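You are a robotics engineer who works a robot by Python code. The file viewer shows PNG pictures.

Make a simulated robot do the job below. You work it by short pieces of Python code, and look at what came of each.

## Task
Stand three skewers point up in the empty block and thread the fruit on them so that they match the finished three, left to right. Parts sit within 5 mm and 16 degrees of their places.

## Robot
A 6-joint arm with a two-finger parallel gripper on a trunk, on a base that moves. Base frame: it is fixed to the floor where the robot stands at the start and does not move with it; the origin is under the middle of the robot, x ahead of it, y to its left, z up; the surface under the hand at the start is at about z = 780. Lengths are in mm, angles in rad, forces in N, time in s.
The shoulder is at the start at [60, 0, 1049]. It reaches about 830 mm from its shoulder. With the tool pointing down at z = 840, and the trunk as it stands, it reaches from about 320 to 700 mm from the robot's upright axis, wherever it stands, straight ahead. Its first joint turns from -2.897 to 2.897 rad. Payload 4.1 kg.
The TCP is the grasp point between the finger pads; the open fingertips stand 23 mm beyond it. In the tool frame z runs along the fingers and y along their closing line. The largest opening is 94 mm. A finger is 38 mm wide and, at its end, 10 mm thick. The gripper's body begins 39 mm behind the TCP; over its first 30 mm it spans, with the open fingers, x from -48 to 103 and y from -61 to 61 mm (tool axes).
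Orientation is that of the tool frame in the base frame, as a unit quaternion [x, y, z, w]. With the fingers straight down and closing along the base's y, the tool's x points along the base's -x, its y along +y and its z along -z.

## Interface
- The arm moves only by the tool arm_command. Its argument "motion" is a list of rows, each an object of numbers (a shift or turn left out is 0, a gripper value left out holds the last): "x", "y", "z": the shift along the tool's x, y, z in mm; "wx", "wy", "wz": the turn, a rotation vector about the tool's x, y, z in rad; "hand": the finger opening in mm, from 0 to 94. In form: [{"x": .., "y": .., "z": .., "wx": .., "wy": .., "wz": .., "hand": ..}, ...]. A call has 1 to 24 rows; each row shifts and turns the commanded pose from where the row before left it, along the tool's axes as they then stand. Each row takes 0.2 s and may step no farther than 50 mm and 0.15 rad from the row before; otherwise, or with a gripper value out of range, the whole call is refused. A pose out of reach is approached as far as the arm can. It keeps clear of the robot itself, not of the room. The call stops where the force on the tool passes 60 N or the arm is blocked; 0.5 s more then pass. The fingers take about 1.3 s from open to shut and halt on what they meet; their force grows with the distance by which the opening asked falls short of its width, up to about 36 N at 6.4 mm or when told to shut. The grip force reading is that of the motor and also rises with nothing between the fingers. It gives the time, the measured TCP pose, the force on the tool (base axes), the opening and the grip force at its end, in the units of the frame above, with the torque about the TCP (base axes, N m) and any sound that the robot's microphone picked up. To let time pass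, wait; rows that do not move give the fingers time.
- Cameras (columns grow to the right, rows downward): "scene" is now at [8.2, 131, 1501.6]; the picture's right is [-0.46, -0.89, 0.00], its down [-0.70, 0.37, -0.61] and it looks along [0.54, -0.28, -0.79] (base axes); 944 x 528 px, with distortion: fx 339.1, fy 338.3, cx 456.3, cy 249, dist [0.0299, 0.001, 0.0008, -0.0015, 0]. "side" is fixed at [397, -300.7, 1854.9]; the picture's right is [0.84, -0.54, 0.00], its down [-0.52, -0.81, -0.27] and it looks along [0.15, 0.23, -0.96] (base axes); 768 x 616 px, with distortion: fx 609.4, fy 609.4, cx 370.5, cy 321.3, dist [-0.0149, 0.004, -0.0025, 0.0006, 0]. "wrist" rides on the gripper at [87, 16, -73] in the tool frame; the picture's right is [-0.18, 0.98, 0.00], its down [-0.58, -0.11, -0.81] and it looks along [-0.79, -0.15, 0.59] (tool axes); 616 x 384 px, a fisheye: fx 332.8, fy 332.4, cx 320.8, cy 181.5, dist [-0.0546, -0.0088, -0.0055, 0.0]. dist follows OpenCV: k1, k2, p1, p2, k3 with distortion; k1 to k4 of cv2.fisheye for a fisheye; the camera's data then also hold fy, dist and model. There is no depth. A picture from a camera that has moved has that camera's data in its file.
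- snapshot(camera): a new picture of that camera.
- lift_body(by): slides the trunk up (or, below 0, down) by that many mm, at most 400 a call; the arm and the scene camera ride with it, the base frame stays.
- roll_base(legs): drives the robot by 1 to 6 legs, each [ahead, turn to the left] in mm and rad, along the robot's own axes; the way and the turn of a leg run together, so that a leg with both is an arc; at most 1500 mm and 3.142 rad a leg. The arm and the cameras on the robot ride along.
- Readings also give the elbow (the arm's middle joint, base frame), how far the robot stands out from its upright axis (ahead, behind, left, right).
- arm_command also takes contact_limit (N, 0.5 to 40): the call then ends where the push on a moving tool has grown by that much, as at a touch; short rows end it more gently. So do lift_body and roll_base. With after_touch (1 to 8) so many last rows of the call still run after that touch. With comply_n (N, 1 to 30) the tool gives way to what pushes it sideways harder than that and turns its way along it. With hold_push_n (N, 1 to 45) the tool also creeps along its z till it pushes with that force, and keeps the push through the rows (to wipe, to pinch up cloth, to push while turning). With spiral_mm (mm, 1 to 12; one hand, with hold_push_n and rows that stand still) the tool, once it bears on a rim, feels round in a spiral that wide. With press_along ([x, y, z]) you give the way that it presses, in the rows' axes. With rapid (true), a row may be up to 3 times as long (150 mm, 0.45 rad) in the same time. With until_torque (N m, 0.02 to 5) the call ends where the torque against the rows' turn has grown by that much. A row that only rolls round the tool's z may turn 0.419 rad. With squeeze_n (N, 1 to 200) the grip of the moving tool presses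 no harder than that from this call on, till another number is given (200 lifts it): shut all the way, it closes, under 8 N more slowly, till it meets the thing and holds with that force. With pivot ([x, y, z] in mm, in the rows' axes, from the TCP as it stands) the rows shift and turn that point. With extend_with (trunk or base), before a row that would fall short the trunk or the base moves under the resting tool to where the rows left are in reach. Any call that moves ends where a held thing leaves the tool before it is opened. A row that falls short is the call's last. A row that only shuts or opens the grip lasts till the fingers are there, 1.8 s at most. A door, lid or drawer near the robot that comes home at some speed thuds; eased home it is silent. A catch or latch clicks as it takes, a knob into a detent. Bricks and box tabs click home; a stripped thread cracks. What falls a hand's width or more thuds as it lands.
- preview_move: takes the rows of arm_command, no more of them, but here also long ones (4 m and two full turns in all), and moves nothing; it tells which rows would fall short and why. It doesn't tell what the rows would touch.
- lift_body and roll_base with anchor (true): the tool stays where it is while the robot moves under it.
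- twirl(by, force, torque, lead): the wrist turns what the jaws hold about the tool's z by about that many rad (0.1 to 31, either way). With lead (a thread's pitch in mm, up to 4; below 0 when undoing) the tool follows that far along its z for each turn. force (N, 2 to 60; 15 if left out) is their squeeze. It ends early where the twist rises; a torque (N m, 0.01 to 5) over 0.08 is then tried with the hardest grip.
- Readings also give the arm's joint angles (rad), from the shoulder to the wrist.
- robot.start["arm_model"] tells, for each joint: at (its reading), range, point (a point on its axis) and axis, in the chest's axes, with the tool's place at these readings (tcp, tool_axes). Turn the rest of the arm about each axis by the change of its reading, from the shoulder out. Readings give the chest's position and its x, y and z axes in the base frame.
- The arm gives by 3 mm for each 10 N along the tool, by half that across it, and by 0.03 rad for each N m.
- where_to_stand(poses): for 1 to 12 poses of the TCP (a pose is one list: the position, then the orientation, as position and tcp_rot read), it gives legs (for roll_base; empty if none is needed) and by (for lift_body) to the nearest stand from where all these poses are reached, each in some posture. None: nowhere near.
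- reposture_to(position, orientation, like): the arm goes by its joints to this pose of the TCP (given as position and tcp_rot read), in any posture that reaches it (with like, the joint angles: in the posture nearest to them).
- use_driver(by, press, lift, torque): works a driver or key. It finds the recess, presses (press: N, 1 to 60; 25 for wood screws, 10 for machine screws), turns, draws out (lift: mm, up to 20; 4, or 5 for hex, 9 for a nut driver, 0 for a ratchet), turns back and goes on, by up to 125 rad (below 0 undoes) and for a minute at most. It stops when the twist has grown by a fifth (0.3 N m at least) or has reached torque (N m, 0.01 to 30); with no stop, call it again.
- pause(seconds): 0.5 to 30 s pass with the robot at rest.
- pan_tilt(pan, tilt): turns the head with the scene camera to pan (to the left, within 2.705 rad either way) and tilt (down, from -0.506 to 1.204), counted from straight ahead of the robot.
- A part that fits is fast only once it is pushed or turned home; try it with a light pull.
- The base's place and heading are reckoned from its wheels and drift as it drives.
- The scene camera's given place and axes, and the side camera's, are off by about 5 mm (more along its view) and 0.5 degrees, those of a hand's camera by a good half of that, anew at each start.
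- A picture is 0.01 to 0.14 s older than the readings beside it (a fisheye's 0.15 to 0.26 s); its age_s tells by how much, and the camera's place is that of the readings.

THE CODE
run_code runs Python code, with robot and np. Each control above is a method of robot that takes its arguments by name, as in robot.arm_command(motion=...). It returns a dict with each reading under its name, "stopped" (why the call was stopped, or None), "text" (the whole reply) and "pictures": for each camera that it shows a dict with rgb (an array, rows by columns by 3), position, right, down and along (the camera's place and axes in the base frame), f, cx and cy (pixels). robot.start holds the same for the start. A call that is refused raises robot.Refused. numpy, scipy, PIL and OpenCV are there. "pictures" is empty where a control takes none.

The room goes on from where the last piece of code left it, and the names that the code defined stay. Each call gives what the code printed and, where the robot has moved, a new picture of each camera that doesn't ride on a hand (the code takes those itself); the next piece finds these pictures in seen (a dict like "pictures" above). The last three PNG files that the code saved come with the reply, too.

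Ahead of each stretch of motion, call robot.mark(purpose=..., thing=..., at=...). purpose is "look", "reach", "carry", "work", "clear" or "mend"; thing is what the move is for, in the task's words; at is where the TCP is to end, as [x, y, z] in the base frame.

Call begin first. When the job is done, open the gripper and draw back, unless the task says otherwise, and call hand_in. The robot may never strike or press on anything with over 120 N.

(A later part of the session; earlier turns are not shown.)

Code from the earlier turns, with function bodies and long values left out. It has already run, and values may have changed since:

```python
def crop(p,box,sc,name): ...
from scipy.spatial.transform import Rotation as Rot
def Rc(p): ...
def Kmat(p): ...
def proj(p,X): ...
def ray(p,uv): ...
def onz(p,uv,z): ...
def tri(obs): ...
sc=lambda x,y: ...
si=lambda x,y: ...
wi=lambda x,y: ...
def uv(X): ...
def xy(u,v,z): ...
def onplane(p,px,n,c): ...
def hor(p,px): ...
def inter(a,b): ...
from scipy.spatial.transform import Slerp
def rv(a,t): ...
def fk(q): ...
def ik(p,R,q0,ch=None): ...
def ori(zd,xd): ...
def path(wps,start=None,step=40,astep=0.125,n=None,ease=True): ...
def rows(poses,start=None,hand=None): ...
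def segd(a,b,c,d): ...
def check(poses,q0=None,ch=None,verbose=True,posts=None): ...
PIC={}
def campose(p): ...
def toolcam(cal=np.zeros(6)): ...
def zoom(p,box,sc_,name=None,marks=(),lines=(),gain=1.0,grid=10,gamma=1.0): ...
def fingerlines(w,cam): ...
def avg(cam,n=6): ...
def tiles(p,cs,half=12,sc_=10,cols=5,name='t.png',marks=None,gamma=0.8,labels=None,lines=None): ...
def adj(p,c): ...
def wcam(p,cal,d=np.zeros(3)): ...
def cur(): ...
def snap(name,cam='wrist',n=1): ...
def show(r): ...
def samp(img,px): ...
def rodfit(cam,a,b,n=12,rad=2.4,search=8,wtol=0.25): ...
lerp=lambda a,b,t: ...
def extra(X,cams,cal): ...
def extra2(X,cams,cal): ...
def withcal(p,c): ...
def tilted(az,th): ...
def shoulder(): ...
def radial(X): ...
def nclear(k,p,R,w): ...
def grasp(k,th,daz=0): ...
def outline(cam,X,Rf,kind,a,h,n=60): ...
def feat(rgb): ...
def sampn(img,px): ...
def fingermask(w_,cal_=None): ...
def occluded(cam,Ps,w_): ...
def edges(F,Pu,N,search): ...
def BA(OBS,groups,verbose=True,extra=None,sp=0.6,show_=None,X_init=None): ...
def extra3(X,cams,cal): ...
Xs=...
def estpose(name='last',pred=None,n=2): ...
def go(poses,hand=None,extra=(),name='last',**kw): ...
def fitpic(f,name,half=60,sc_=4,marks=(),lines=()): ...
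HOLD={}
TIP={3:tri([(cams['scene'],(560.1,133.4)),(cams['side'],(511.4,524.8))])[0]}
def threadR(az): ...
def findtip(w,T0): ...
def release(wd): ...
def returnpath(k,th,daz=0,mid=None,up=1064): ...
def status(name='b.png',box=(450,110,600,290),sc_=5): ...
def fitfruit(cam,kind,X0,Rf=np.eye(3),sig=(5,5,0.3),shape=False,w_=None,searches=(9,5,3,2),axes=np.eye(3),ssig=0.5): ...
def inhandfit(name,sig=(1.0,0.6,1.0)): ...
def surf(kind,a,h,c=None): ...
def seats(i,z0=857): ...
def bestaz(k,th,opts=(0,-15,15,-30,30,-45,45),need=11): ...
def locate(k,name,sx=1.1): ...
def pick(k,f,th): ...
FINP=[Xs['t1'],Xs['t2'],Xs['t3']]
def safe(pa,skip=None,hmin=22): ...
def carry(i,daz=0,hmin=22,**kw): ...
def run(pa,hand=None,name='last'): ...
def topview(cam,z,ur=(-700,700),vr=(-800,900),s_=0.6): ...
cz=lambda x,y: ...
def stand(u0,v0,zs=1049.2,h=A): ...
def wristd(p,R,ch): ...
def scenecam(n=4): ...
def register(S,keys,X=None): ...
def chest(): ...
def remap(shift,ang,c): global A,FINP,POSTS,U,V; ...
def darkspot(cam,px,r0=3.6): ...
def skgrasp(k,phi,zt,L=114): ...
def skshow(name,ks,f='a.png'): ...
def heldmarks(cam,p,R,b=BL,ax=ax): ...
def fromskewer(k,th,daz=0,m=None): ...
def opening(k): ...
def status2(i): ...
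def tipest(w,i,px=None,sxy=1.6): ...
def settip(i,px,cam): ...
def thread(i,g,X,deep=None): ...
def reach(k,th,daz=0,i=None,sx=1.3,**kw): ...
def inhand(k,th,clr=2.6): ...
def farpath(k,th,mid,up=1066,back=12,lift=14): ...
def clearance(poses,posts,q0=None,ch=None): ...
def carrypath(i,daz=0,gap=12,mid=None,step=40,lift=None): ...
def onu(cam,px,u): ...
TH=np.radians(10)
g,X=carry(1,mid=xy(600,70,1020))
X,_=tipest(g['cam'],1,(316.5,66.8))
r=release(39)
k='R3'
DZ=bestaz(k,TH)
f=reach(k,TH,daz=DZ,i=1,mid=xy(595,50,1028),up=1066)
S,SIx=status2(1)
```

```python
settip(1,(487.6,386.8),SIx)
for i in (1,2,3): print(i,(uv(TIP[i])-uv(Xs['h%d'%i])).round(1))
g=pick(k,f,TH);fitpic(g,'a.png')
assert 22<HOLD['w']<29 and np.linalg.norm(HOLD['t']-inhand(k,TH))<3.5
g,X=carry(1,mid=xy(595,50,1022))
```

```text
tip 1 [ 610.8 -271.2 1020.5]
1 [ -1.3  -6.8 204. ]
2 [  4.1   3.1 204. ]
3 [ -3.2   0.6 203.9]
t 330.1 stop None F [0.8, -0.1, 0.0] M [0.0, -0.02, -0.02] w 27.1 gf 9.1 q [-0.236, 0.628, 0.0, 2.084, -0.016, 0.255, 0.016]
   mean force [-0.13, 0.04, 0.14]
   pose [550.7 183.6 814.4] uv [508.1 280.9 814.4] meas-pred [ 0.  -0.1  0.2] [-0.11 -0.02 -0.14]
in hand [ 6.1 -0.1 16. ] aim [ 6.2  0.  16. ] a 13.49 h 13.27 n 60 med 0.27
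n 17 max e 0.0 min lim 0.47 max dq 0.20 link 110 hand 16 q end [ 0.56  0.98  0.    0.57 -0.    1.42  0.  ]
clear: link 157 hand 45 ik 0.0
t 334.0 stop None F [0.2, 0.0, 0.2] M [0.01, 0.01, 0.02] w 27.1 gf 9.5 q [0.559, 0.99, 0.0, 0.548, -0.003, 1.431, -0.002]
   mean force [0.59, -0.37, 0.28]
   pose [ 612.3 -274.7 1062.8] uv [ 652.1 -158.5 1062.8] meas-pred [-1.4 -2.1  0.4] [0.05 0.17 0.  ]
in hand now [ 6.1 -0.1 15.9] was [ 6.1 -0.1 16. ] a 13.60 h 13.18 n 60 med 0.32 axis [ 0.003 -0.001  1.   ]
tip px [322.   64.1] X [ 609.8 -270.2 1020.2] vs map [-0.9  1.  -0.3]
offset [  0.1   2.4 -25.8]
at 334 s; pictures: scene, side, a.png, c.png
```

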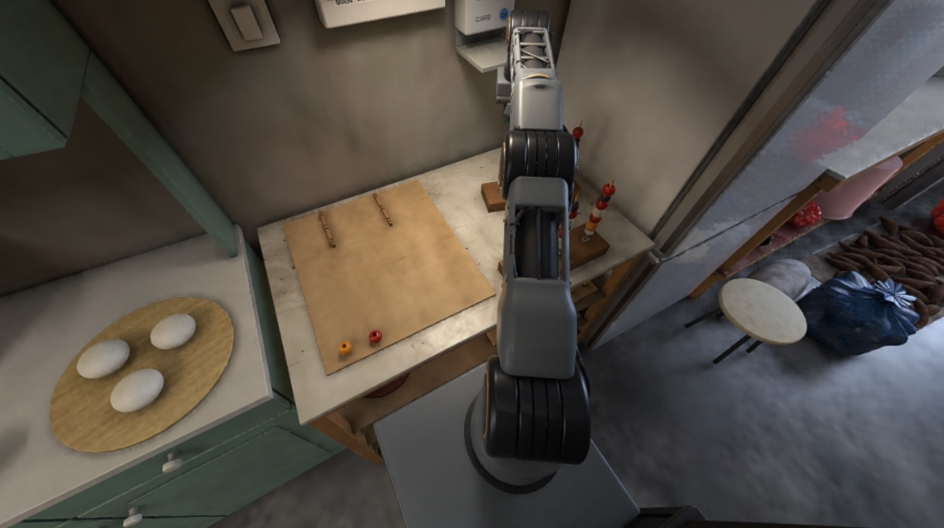

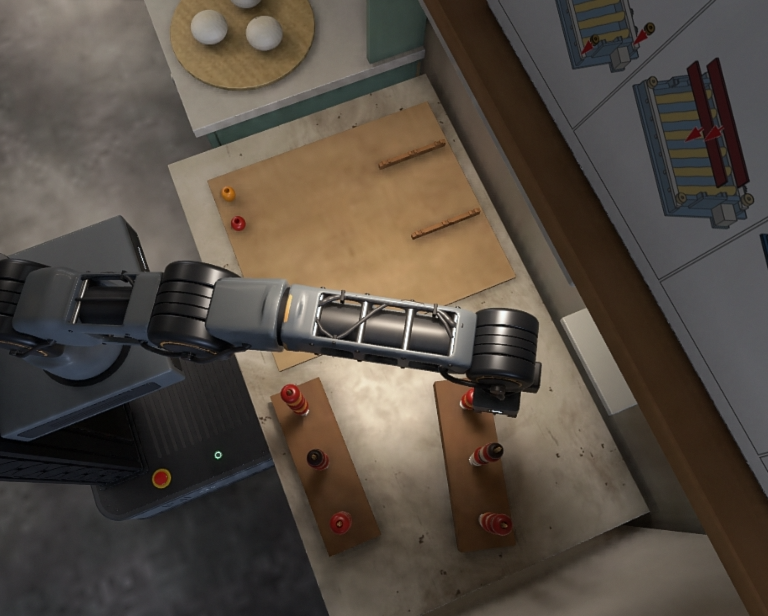

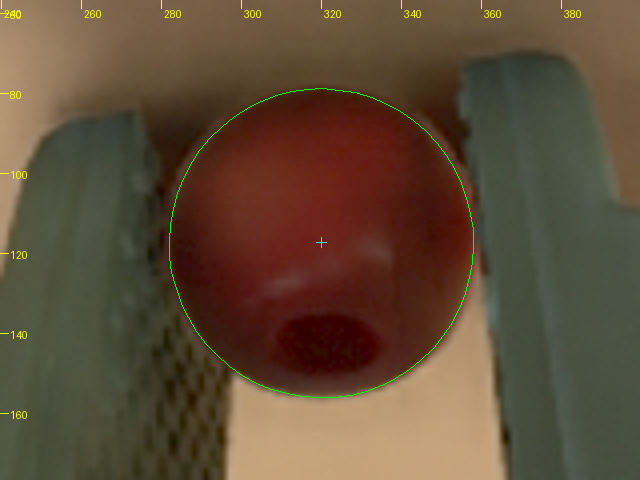

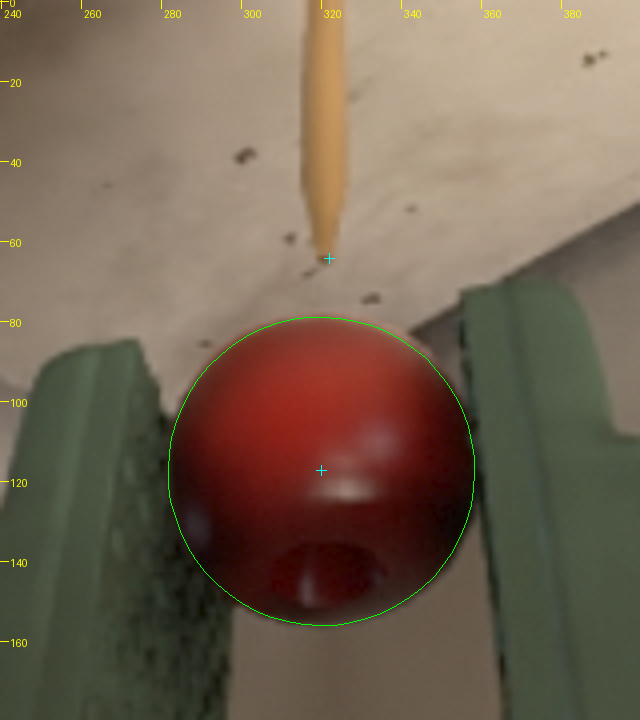

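```python
def thread2(i,g,X,axis,deep=None,frac=1.0):
    p,R=cur();d=X-g['X'];d[2]=0;w=g['cam'];assert np.linalg.norm(d)<7
    tz=(w['R'].T@(X-w['tcp']))[2];drop=(tz+34)/(-w['R'][2,2])
    if deep is not None: drop=min(drop,g['X'][2]-deep)
    e=(axis-X)*[1,1,0]*frac;assert np.linalg.norm(e)<8
    z0=g['X'][2]-X[2]+2
    print('shift',d.round(1),'steer',e.round(1),'drop',round(drop,1),'fruit ends at',round(g['X'][2]-drop))
    zs=[3,8]+list(np.linspace(8,drop,int(np.ceil((drop-8)/5))+1)[1:])
    pa=[(p+d*(0.8 if j==0 else 1)+e*np.clip((z-z0)/(drop-z0),0,1)-[0,0,z],R) for j,z in enumerate(zs)];safe(pa[::3]+pa[-1:],i,hmin=12)
    r=go(pa,contact_limit=3,extra=[{}],name='thr');zoom(PIC['thr'],(220,0,440,250),3,'d.png',gamma=0.7,grid=20);return r
AX1=xy(651.0,-149.0,0)
X,_=tipest(g['cam'],1,(321.0,64.8))
r=thread2(1,g,X,AX1); assert r['stopped'] is None; r=release(39.5)
k='O1';DZ=bestaz(k,TH);f=reach(k,TH,daz=DZ,i=1,mid=xy(560,90,1020),up=1066);S,SIx=status2(1);fitpic(f,'a.png')
```

```text
tip px [321.   64.8] X [ 609.7 -270.7 1020.2] vs map [-1.1  0.5 -0.3]
shift [-0.1  1.9  0. ] steer [ 3.3  5.5 -0. ] drop 76.2 fruit ends at 970
clear: link 110 hand 27 ik 0.0
t 337.6 stop None F [0.8, 0.0, 0.1] M [-0.01, -0.02, 0.03] w 27.1 gf 10.1 q [0.543, 0.963, 0.0, 0.824, -0.007, 1.182, 0.016]
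   pose [ 616.6 -266.7  986.4] uv [ 654.9 -149.9  986.4] meas-pred [ 1.6  0.7 -0.2] [0.   0.08 0.09]
t 338.4 stop None F [-0.3, -0.2, 0.7] M [0.02, 0.01, -0.01] w 39.0 gf 0.0 q [0.543, 0.963, 0.0, 0.822, -0.007, 1.182, 0.016]
   mean force [0.17, 0.34, 0.07]
   pose [ 617.1 -266.6  986.4] uv [ 655.3 -149.7  986.4] meas-pred [ 0.6  0.1 -0. ] [0.   0.07 0.07]
O1 {0: np.float64(15.0), -15: np.float64(12.0), 15: np.float64(23.0), -30: np.float64(13.0), 30: np.float64(31.0), -45: np.float64(13.0), 45: np.float64(36.0)}
n 22 max e 0.0 min lim 0.29 max dq 0.27 link 197 hand 98 q end [-0.6   0.56  0.    2.25 -0.    0.16  0.  ]
clear: link 118 hand 35 ik 0.0
neighbours 15
t 343.1 stop None F [-0.2, 0.1, -0.7] M [0.03, 0.0, 0.01] w 39.0 gf 0.0 q [-0.6, 0.442, 0.0, 2.272, -0.002, 0.251, 0.0]
   mean force [-0.14, 0.0, -0.77]
   pose [472.6 312.1 849.9] uv [407.8 393.  849.9] meas-pred [-1.3  1.7  0.4] [ 0.02 -0.15  0.25]
O1 raw vs map [-0.8  0.1  0. ] fused [-0.7  0.1 -0.2] a 12.43 h 16.34 n 60 med 0.25
at 343 s; pictures: scene, side, b.png, c.png, a.png
```

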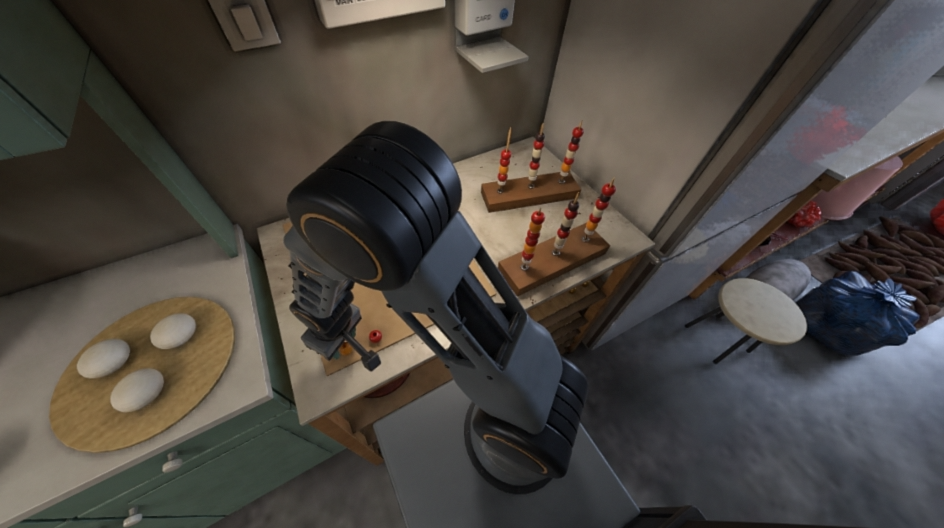

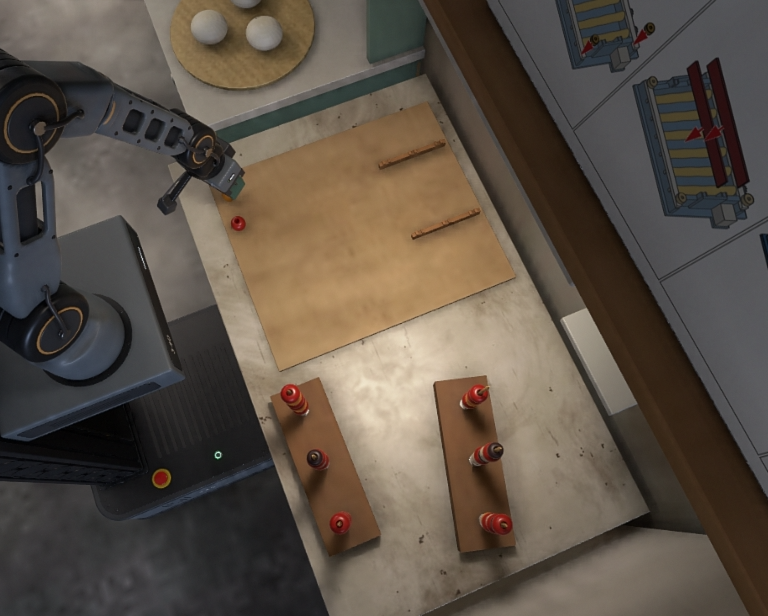

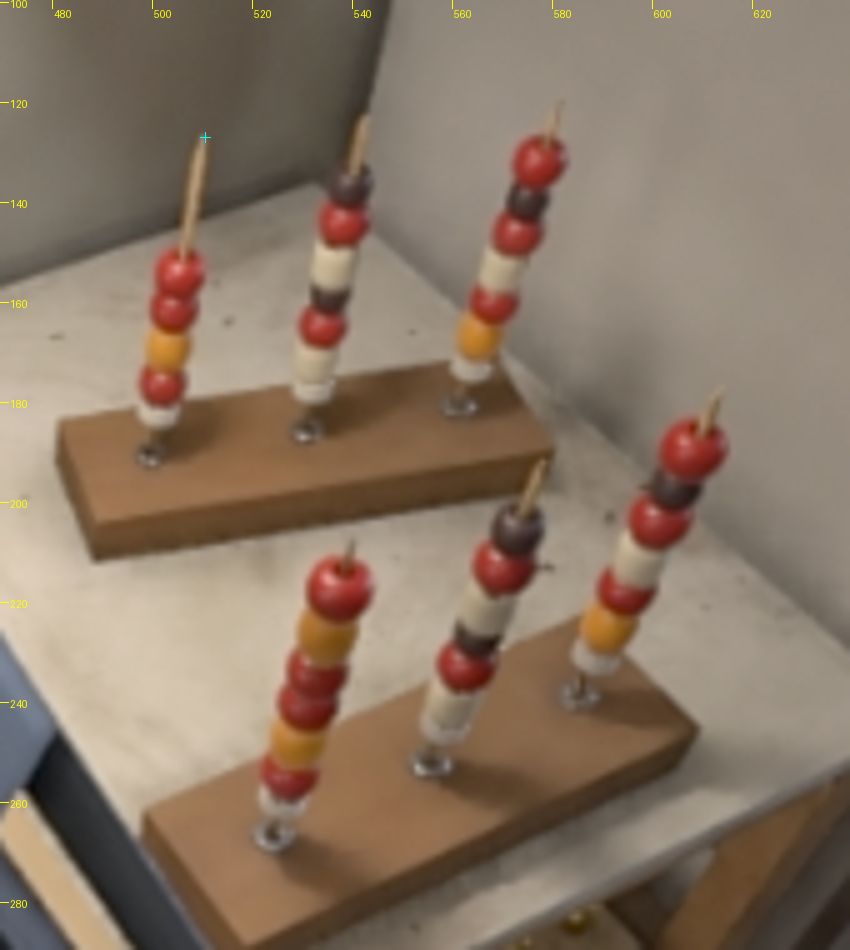

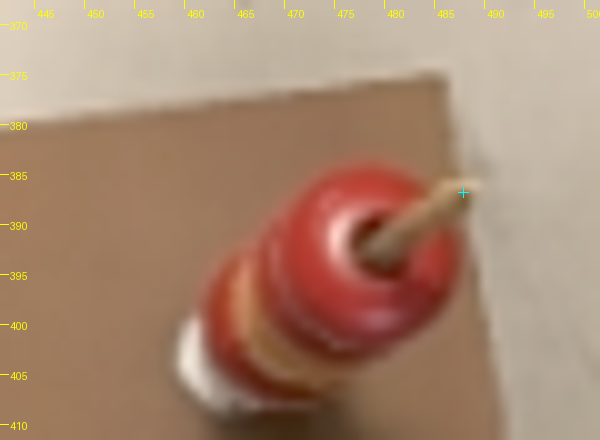

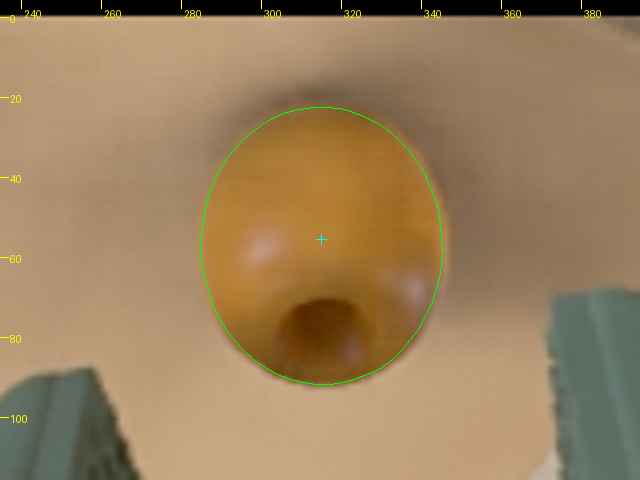

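```python
settip(1,(488.5,386.0),SIx)
g=pick(k,f,TH);fitpic(g,'a.png')
assert 21<HOLD['w']<28 and np.linalg.norm(HOLD['t']-inhand(k,TH))<3.5
g,X=carry(1,mid=xy(560,90,1015))
```

```text
tip 1 [ 612.5 -270.9 1020.5]
t 345.9 stop None F [-0.2, -0.6, 0.6] M [-0.01, -0.02, -0.03] w 24.6 gf 9.8 q [-0.599, 0.555, 0.0, 2.257, 0.0, 0.154, -0.002]
   mean force [-0.03, -0.02, 0.32]
   pose [472.3 311.7 813.8] uv [407.6 392.5 813.8] meas-pred [-0.6  0.9 -0.5] [ 0.03 -0.09  0.16]
in hand [ 5.4 -0.  12. ] aim [ 6.2  0.  12.4] a 12.43 h 16.36 n 60 med 0.39
n 20 max e 0.0 min lim 0.28 max dq 0.22 link 109 hand 15 q end [ 0.55  0.99  0.    0.56 -0.    1.42  0.  ]
clear: link 157 hand 46 ik 0.0
t 350.6 stop None F [-0.5, -0.5, -0.7] M [-0.01, -0.01, 0.0] w 24.6 gf 9.9 q [0.553, 0.998, 0.0, 0.539, -0.002, 1.426, 0.003]
   mean force [0.18, -0.42, 0.01]
   pose [ 615.  -273.6 1060.9] uv [ 654.6 -156.9 1060.9] meas-pred [ 0.2 -0.8 -0.9] [-0.07  0.04 -0.18]
in hand now [ 5.6 -0.  11.9] was [ 5.4 -0.  12. ] a 12.61 h 16.39 n 60 med 0.56 axis [0.001 0.001 1.   ]
tip px [320.8  68.1] X [ 612.5 -269.7 1020.3] vs map [ 0.1  1.2 -0.2]
offset [ -0.    1.6 -27.9]
at 351 s; pictures: scene, side, a.png, c.png
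```

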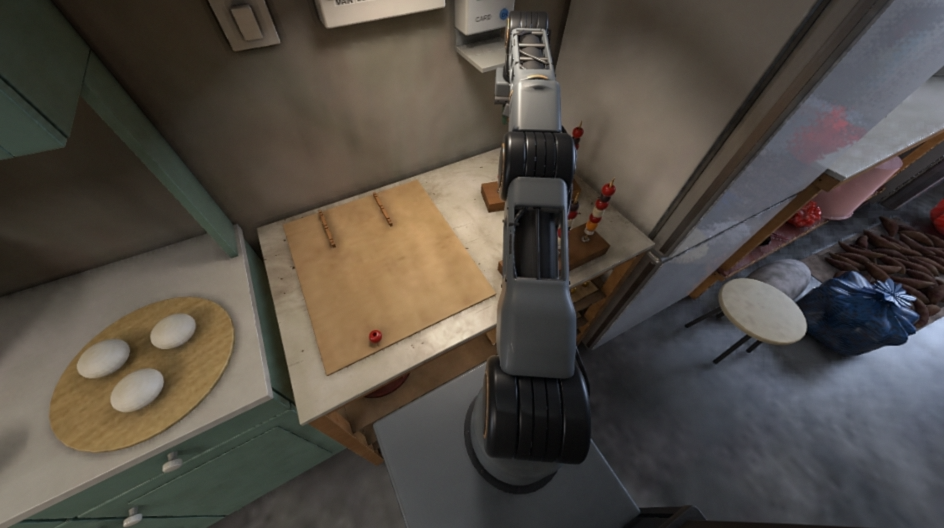

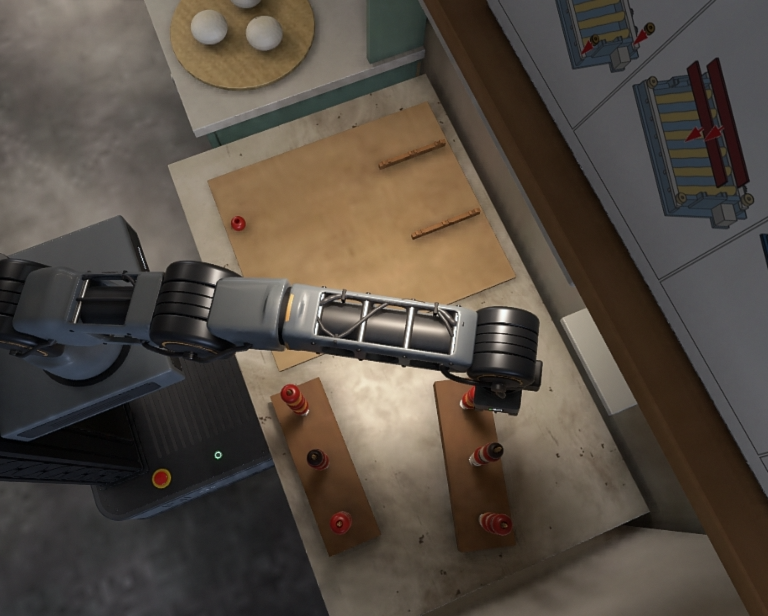

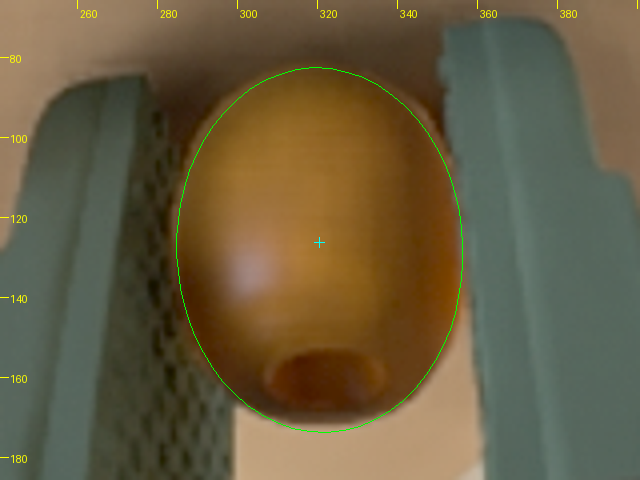

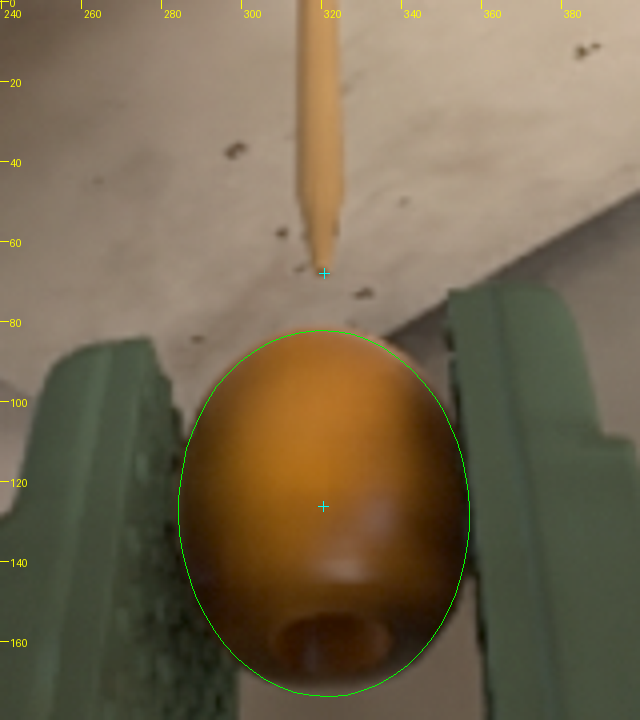

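```python
X,_=tipest(g['cam'],1,(320.1,68.0))
r=thread2(1,g,X,AX1,deep=969,frac=0.7); assert r['stopped'] is None; r=release(39.5)
k='R1';f=reach(k,TH,daz=0,i=1,mid=xy(555,70,1022),up=1066);S,SIx=status2(1);fitpic(f,'a.png')
```

```text
tip px [320.1  68. ] X [ 612.3 -269.9 1020.3] vs map [-0.2  1.1 -0.2]
shift [-0.3  1.5  0. ] steer [ 0.5  3.3 -0. ] drop 74.3 fruit ends at 974
clear: link 108 hand 26 ik 0.0
t 354.1 stop None F [0.1, -0.2, -0.4] M [0.04, 0.02, -0.03] w 24.6 gf 9.9 q [0.55, 0.972, 0.0, 0.808, -0.003, 1.185, 0.009]
   pose [ 615.4 -270.1  986.2] uv [ 654.3 -153.4  986.2] meas-pred [ 0.2 -1.8 -0.5] [-0.12 -0.07 -0.1 ]
t 354.9 stop None F [-0.4, -0.7, 0.2] M [0.02, -0.01, -0.02] w 39.9 gf 0.0 q [0.55, 0.972, 0.0, 0.806, -0.003, 1.185, 0.009]
   mean force [0.15, 0.14, -0.19]
   pose [ 615.5 -270.5  986.3] uv [ 654.5 -153.8  986.3] meas-pred [ 0.1 -0.6  0. ] [-0.09 -0.06 -0.08]
n 21 max e 0.0 min lim 0.17 max dq 0.28 link 195 hand 88 q end [-0.44  0.51  0.    2.38 -0.    0.08  0.  ]
clear: link 114 hand 31 ik 0.0
neighbours 999
t 359.4 stop None F [-0.4, 0.2, -0.2] M [0.03, 0.02, 0.02] w 39.9 gf 0.0 q [-0.443, 0.398, 0.0, 2.393, 0.019, 0.178, -0.021]
   mean force [0.14, 0.3, -0.5]
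   pose [457.6 248.7 844.2] uv [404.6 327.9 844.2] meas-pred [-1.4  0.4  0.8] [0.11 0.19 0.14]
R1 raw vs map [ 0.6 -0.   0. ] fused [ 0.4 -0.   0.1] a 13.57 h 13.23 n 60 med 0.17
at 359 s; pictures: scene, side, b.png, c.png, a.png
```

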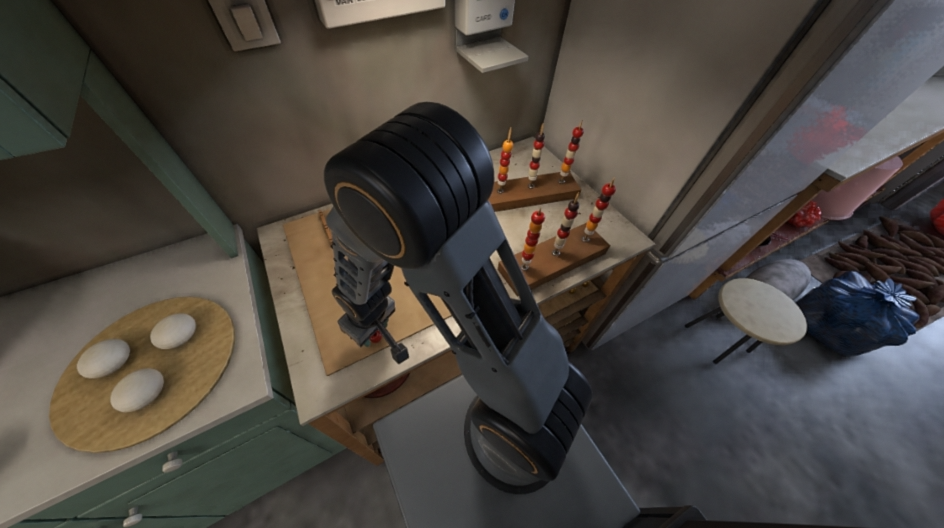

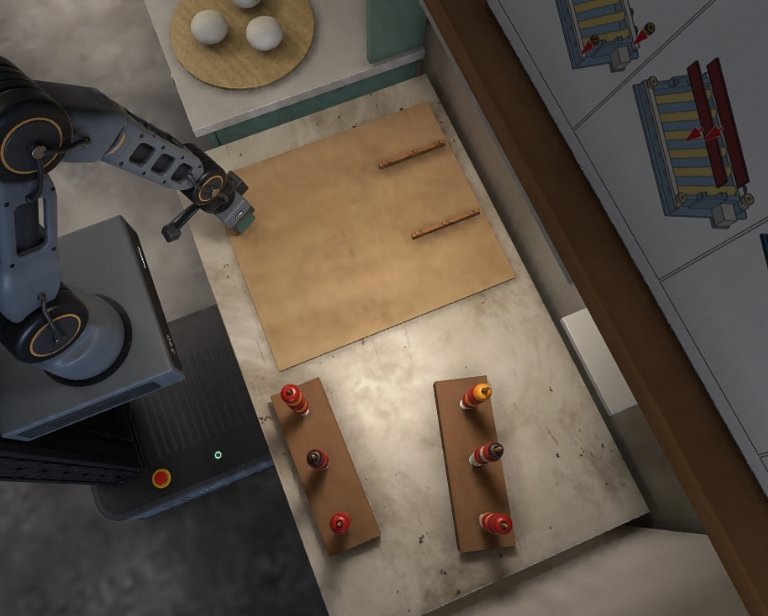

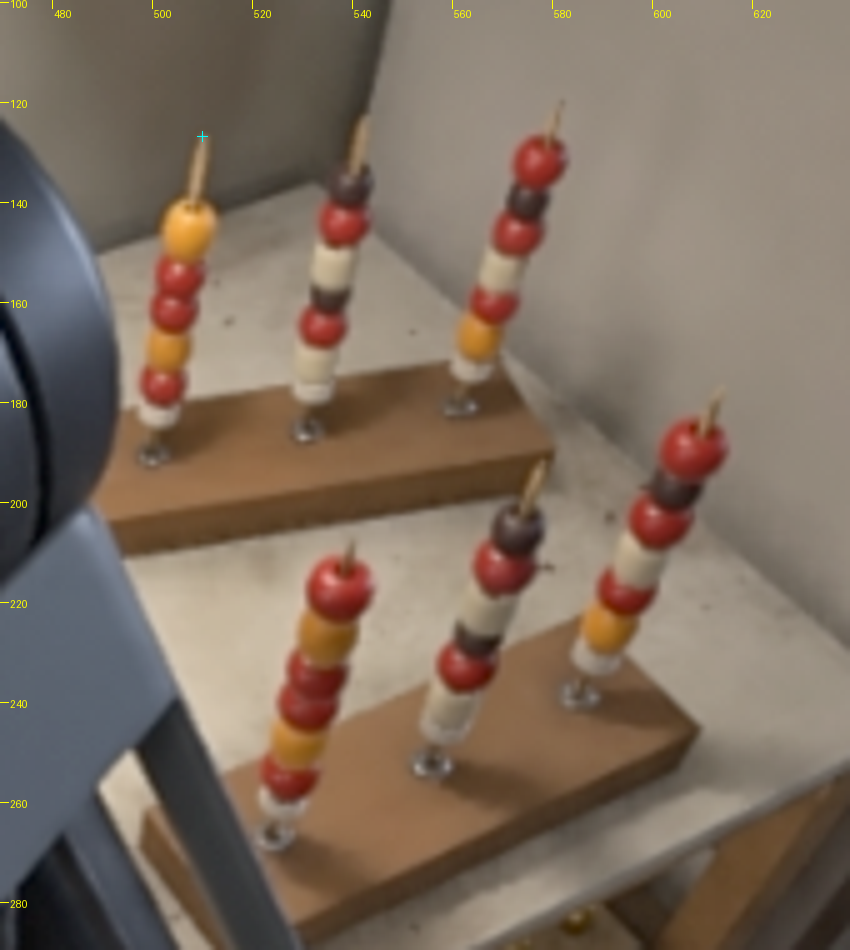

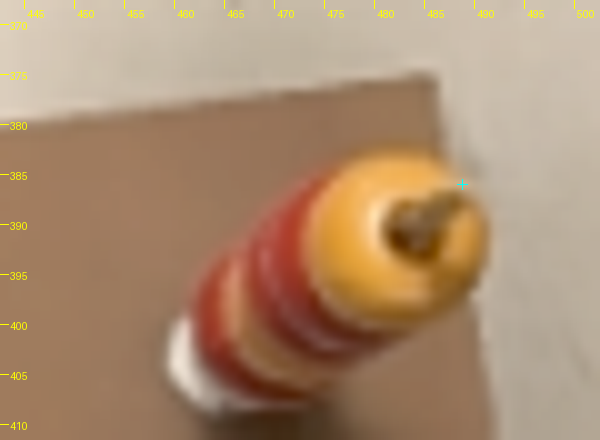

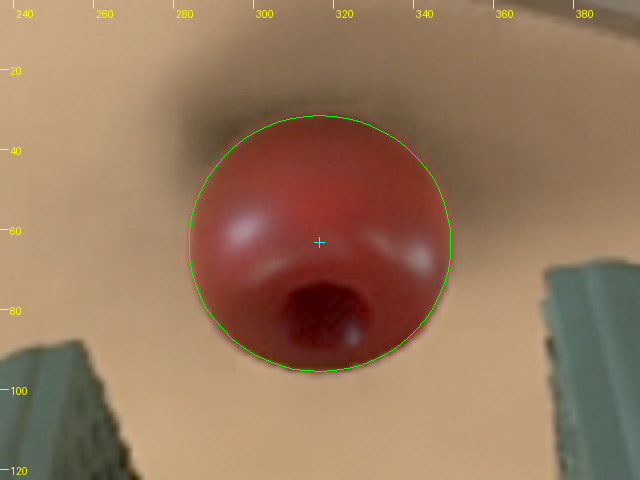

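```python
settip(1,(488.2,386.2),SIx)
g=pick(k,f,TH);fitpic(g,'a.png')
assert 22<HOLD['w']<29 and np.linalg.norm(HOLD['t']-inhand(k,TH))<3.5
g,X=carry(1,mid=xy(555,70,1018))
```

```text
tip 1 [ 611.9 -270.9 1020.5]
t 361.8 stop None F [0.4, 0.0, 0.5] M [-0.02, -0.03, 0.01] w 27.2 gf 9.8 q [-0.443, 0.503, 0.0, 2.368, 0.035, 0.099, -0.04]
   mean force [0.2, -0.16, 0.06]
   pose [459.4 248.9 815.2] uv [406.4 328.5 815.2] meas-pred [0.5 0.8 1.3] [0.06 0.23 0.13]
in hand [ 7.7 -0.  16.7] aim [ 6.2  0.  16. ] a 13.54 h 13.14 n 60 med 0.33
n 19 max e 0.0 min lim 0.18 max dq 0.24 link 111 hand 17 q end [ 0.56  1.01  0.    0.5   0.    1.45 -0.  ]
clear: link 158 hand 46 ik 0.0
t 366.1 stop None F [0.0, -0.6, -0.2] M [0.0, 0.0, 0.0] w 27.2 gf 10.2 q [0.557, 1.021, 0.0, 0.487, 0.003, 1.466, 0.0]
   mean force [-0.24, -0.31, 0.04]
   pose [ 615.  -274.2 1063.2] uv [ 654.7 -157.5 1063.2] meas-pred [-0.7 -0.1 -0.3] [ 0.17  0.1  -0.02]
in hand now [ 7.7 -0.  16.7] was [ 7.7 -0.  16.7] a 13.51 h 13.17 n 60 med 0.29 axis [ 0.002 -0.003  1.   ]
tip px [321.5  66.9] X [ 613.4 -270.7 1020.7] vs map [1.4 0.2 0.2]
offset [  1.9   0.2 -24.8]
at 366 s; pictures: scene, side, a.png, c.png
```

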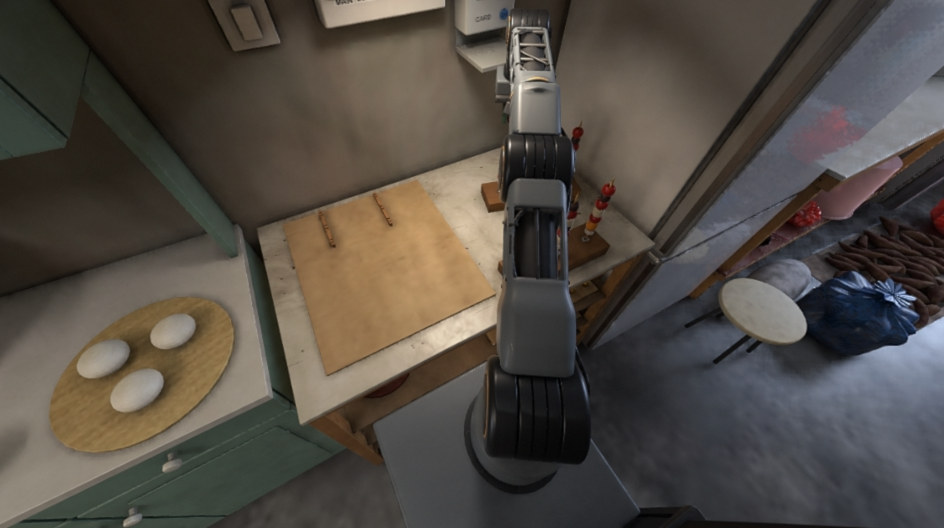

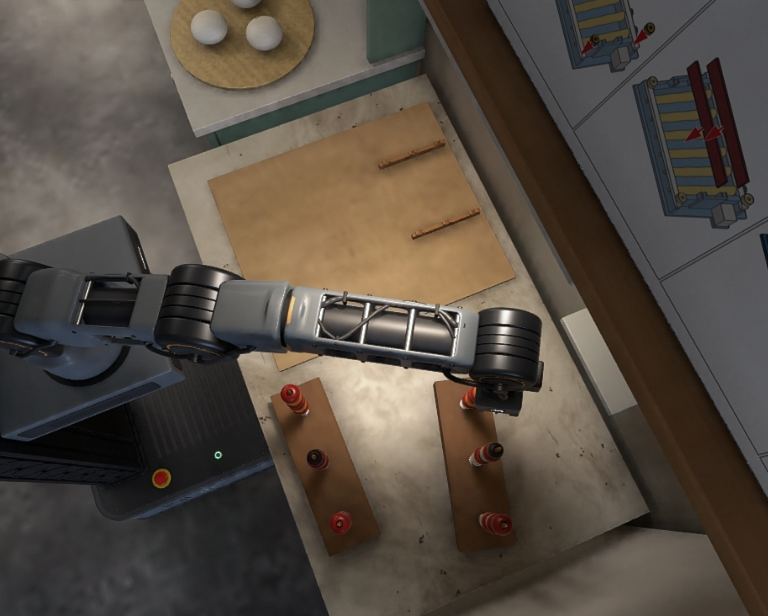

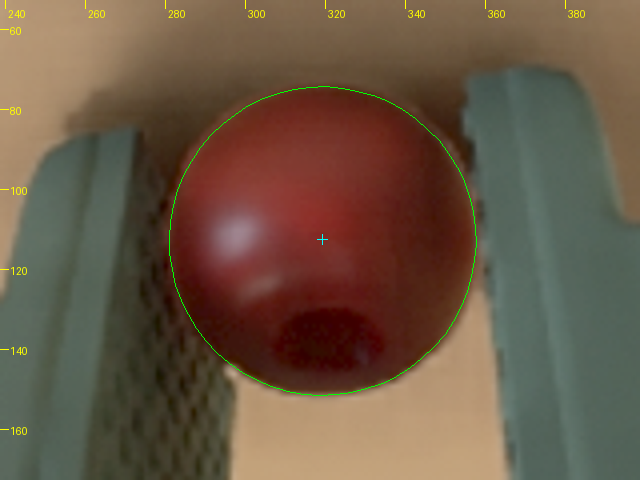

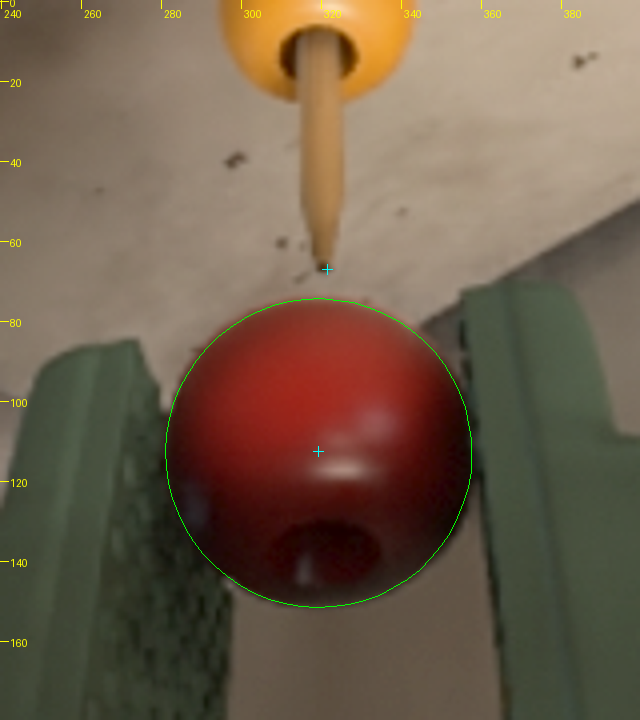

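```python
X,_=tipest(g['cam'],1,(320.6,67.0))
r=thread2(1,g,X,AX1,deep=995,frac=0.7); assert r['stopped'] is None; r=release(42)
zoom(PIC['rel'],(220,0,440,250),3,'a.png',gamma=0.7,grid=20)
```

```text
tip px [320.6  67. ] X [ 613.1 -270.9 1020.7] vs map [ 1.2 -0.   0.2]
shift [ 1.6 -0.   0. ] steer [-0.1  4.1 -0. ] drop 50.5 fruit ends at 995
clear: link 122 hand 41 ik 0.0
t 368.8 stop None F [0.1, 0.4, -0.5] M [0.02, 0.01, -0.01] w 27.2 gf 9.7 q [0.55, 0.979, 0.0, 0.716, 0.002, 1.281, 0.005]
   pose [ 616.5 -270.3 1012.2] uv [ 655.4 -153.4 1012.2] meas-pred [-0.  -0.3 -0.8] [ 0.12  0.05 -0.01]
t 369.6 stop None F [0.2, 0.3, 0.8] M [0.0, -0.02, 0.0] w 42.2 gf 0.0 q [0.55, 0.979, 0.0, 0.716, 0.002, 1.279, 0.005]
   mean force [0.03, 0.25, 0.17]
   pose [ 616.6 -270.4 1011.9] uv [ 655.6 -153.5 1011.9] meas-pred [ 0.2 -0.1 -0.4] [ 0.09  0.04 -0.01]
at 370 s; pictures: scene, side, d.png, a.png
```

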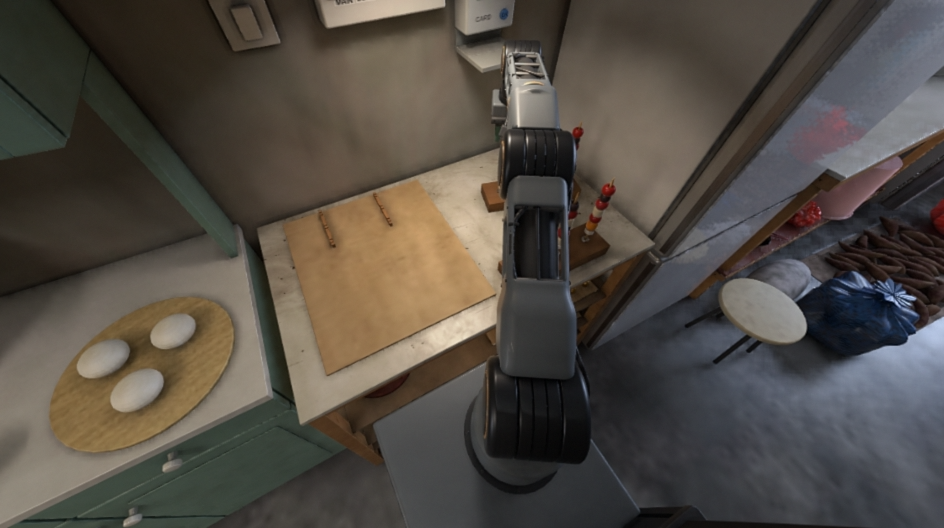

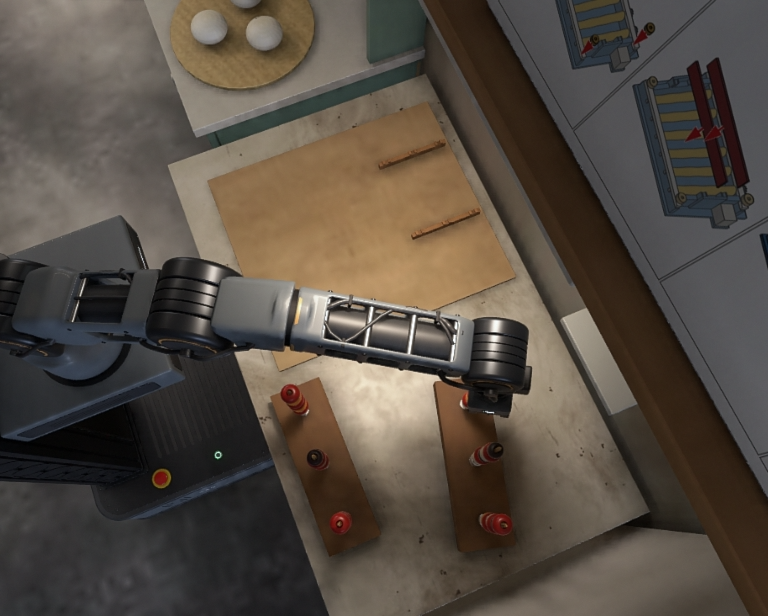

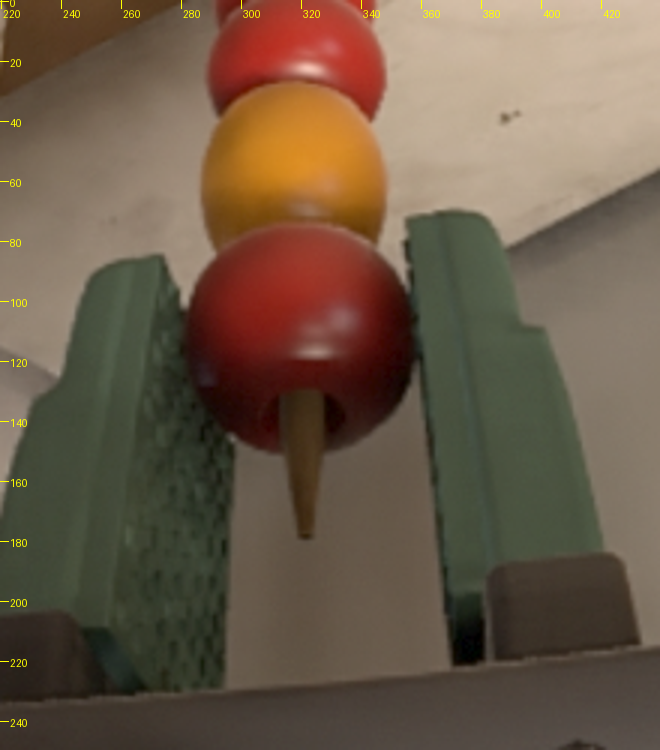

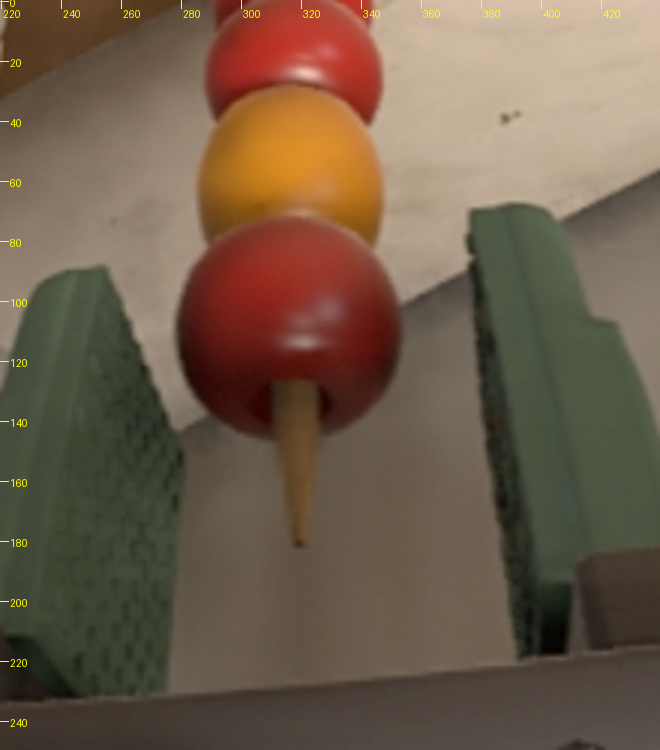

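```python
p,R=cur();E=xy(590,130,1060);Re=tilted(radial(E),TH);sl=Slerp([0,1],Rot.from_matrix([R,Re]))
p1=p.copy();p1[2]=1058;m2=lerp(p,E,0.25);m2[2]=1076
pa=path([(p1,R),(m2,sl(0.2).as_matrix()),(E,Re)])
check(pa,posts=FINP,verbose=False);safe(pa,1,hmin=12)
robot.mark(purpose='clear',thing='finished skewers',at=[float(a) for a in E])
r=run(pa,hand={4:70},name='end');assert r['stopped'] is None
S=scenecam();SIx=withcal(avg('side',6),'side')
zoom(S,(470,100,640,290),6,'b.png',gamma=0.7,grid=20)
zoom(SIx,(260,360,540,570),5,'c.png',gamma=0.7,grid=20)
zoom(PIC['end'],(0,0,616,384),2,'a.png',gamma=0.7,grid=100)
```

```text
n 11 max e 0.0 min lim 0.55 max dq 0.21 link 197 hand 133 q end [0.11 0.33 0.   1.65 0.   0.99 0.  ]
clear: link 130 hand 47 ik 0.0
t 372.5 stop None F [0.6, 0.4, 0.0] M [0.01, 0.0, -0.02] w 70.0 gf 0.1 q [0.108, 0.332, 0.0, 1.637, -0.003, 1.0, 0.007]
   mean force [0.37, 0.0, -0.01]
   pose [ 604.5   21.1 1060.5] uv [ 590.5  130.9 1060.5] meas-pred [1.  1.2 0.8] [-0.13  0.06 -0.23]
at 372 s; pictures: scene, side, b.png, c.png, a.png
```

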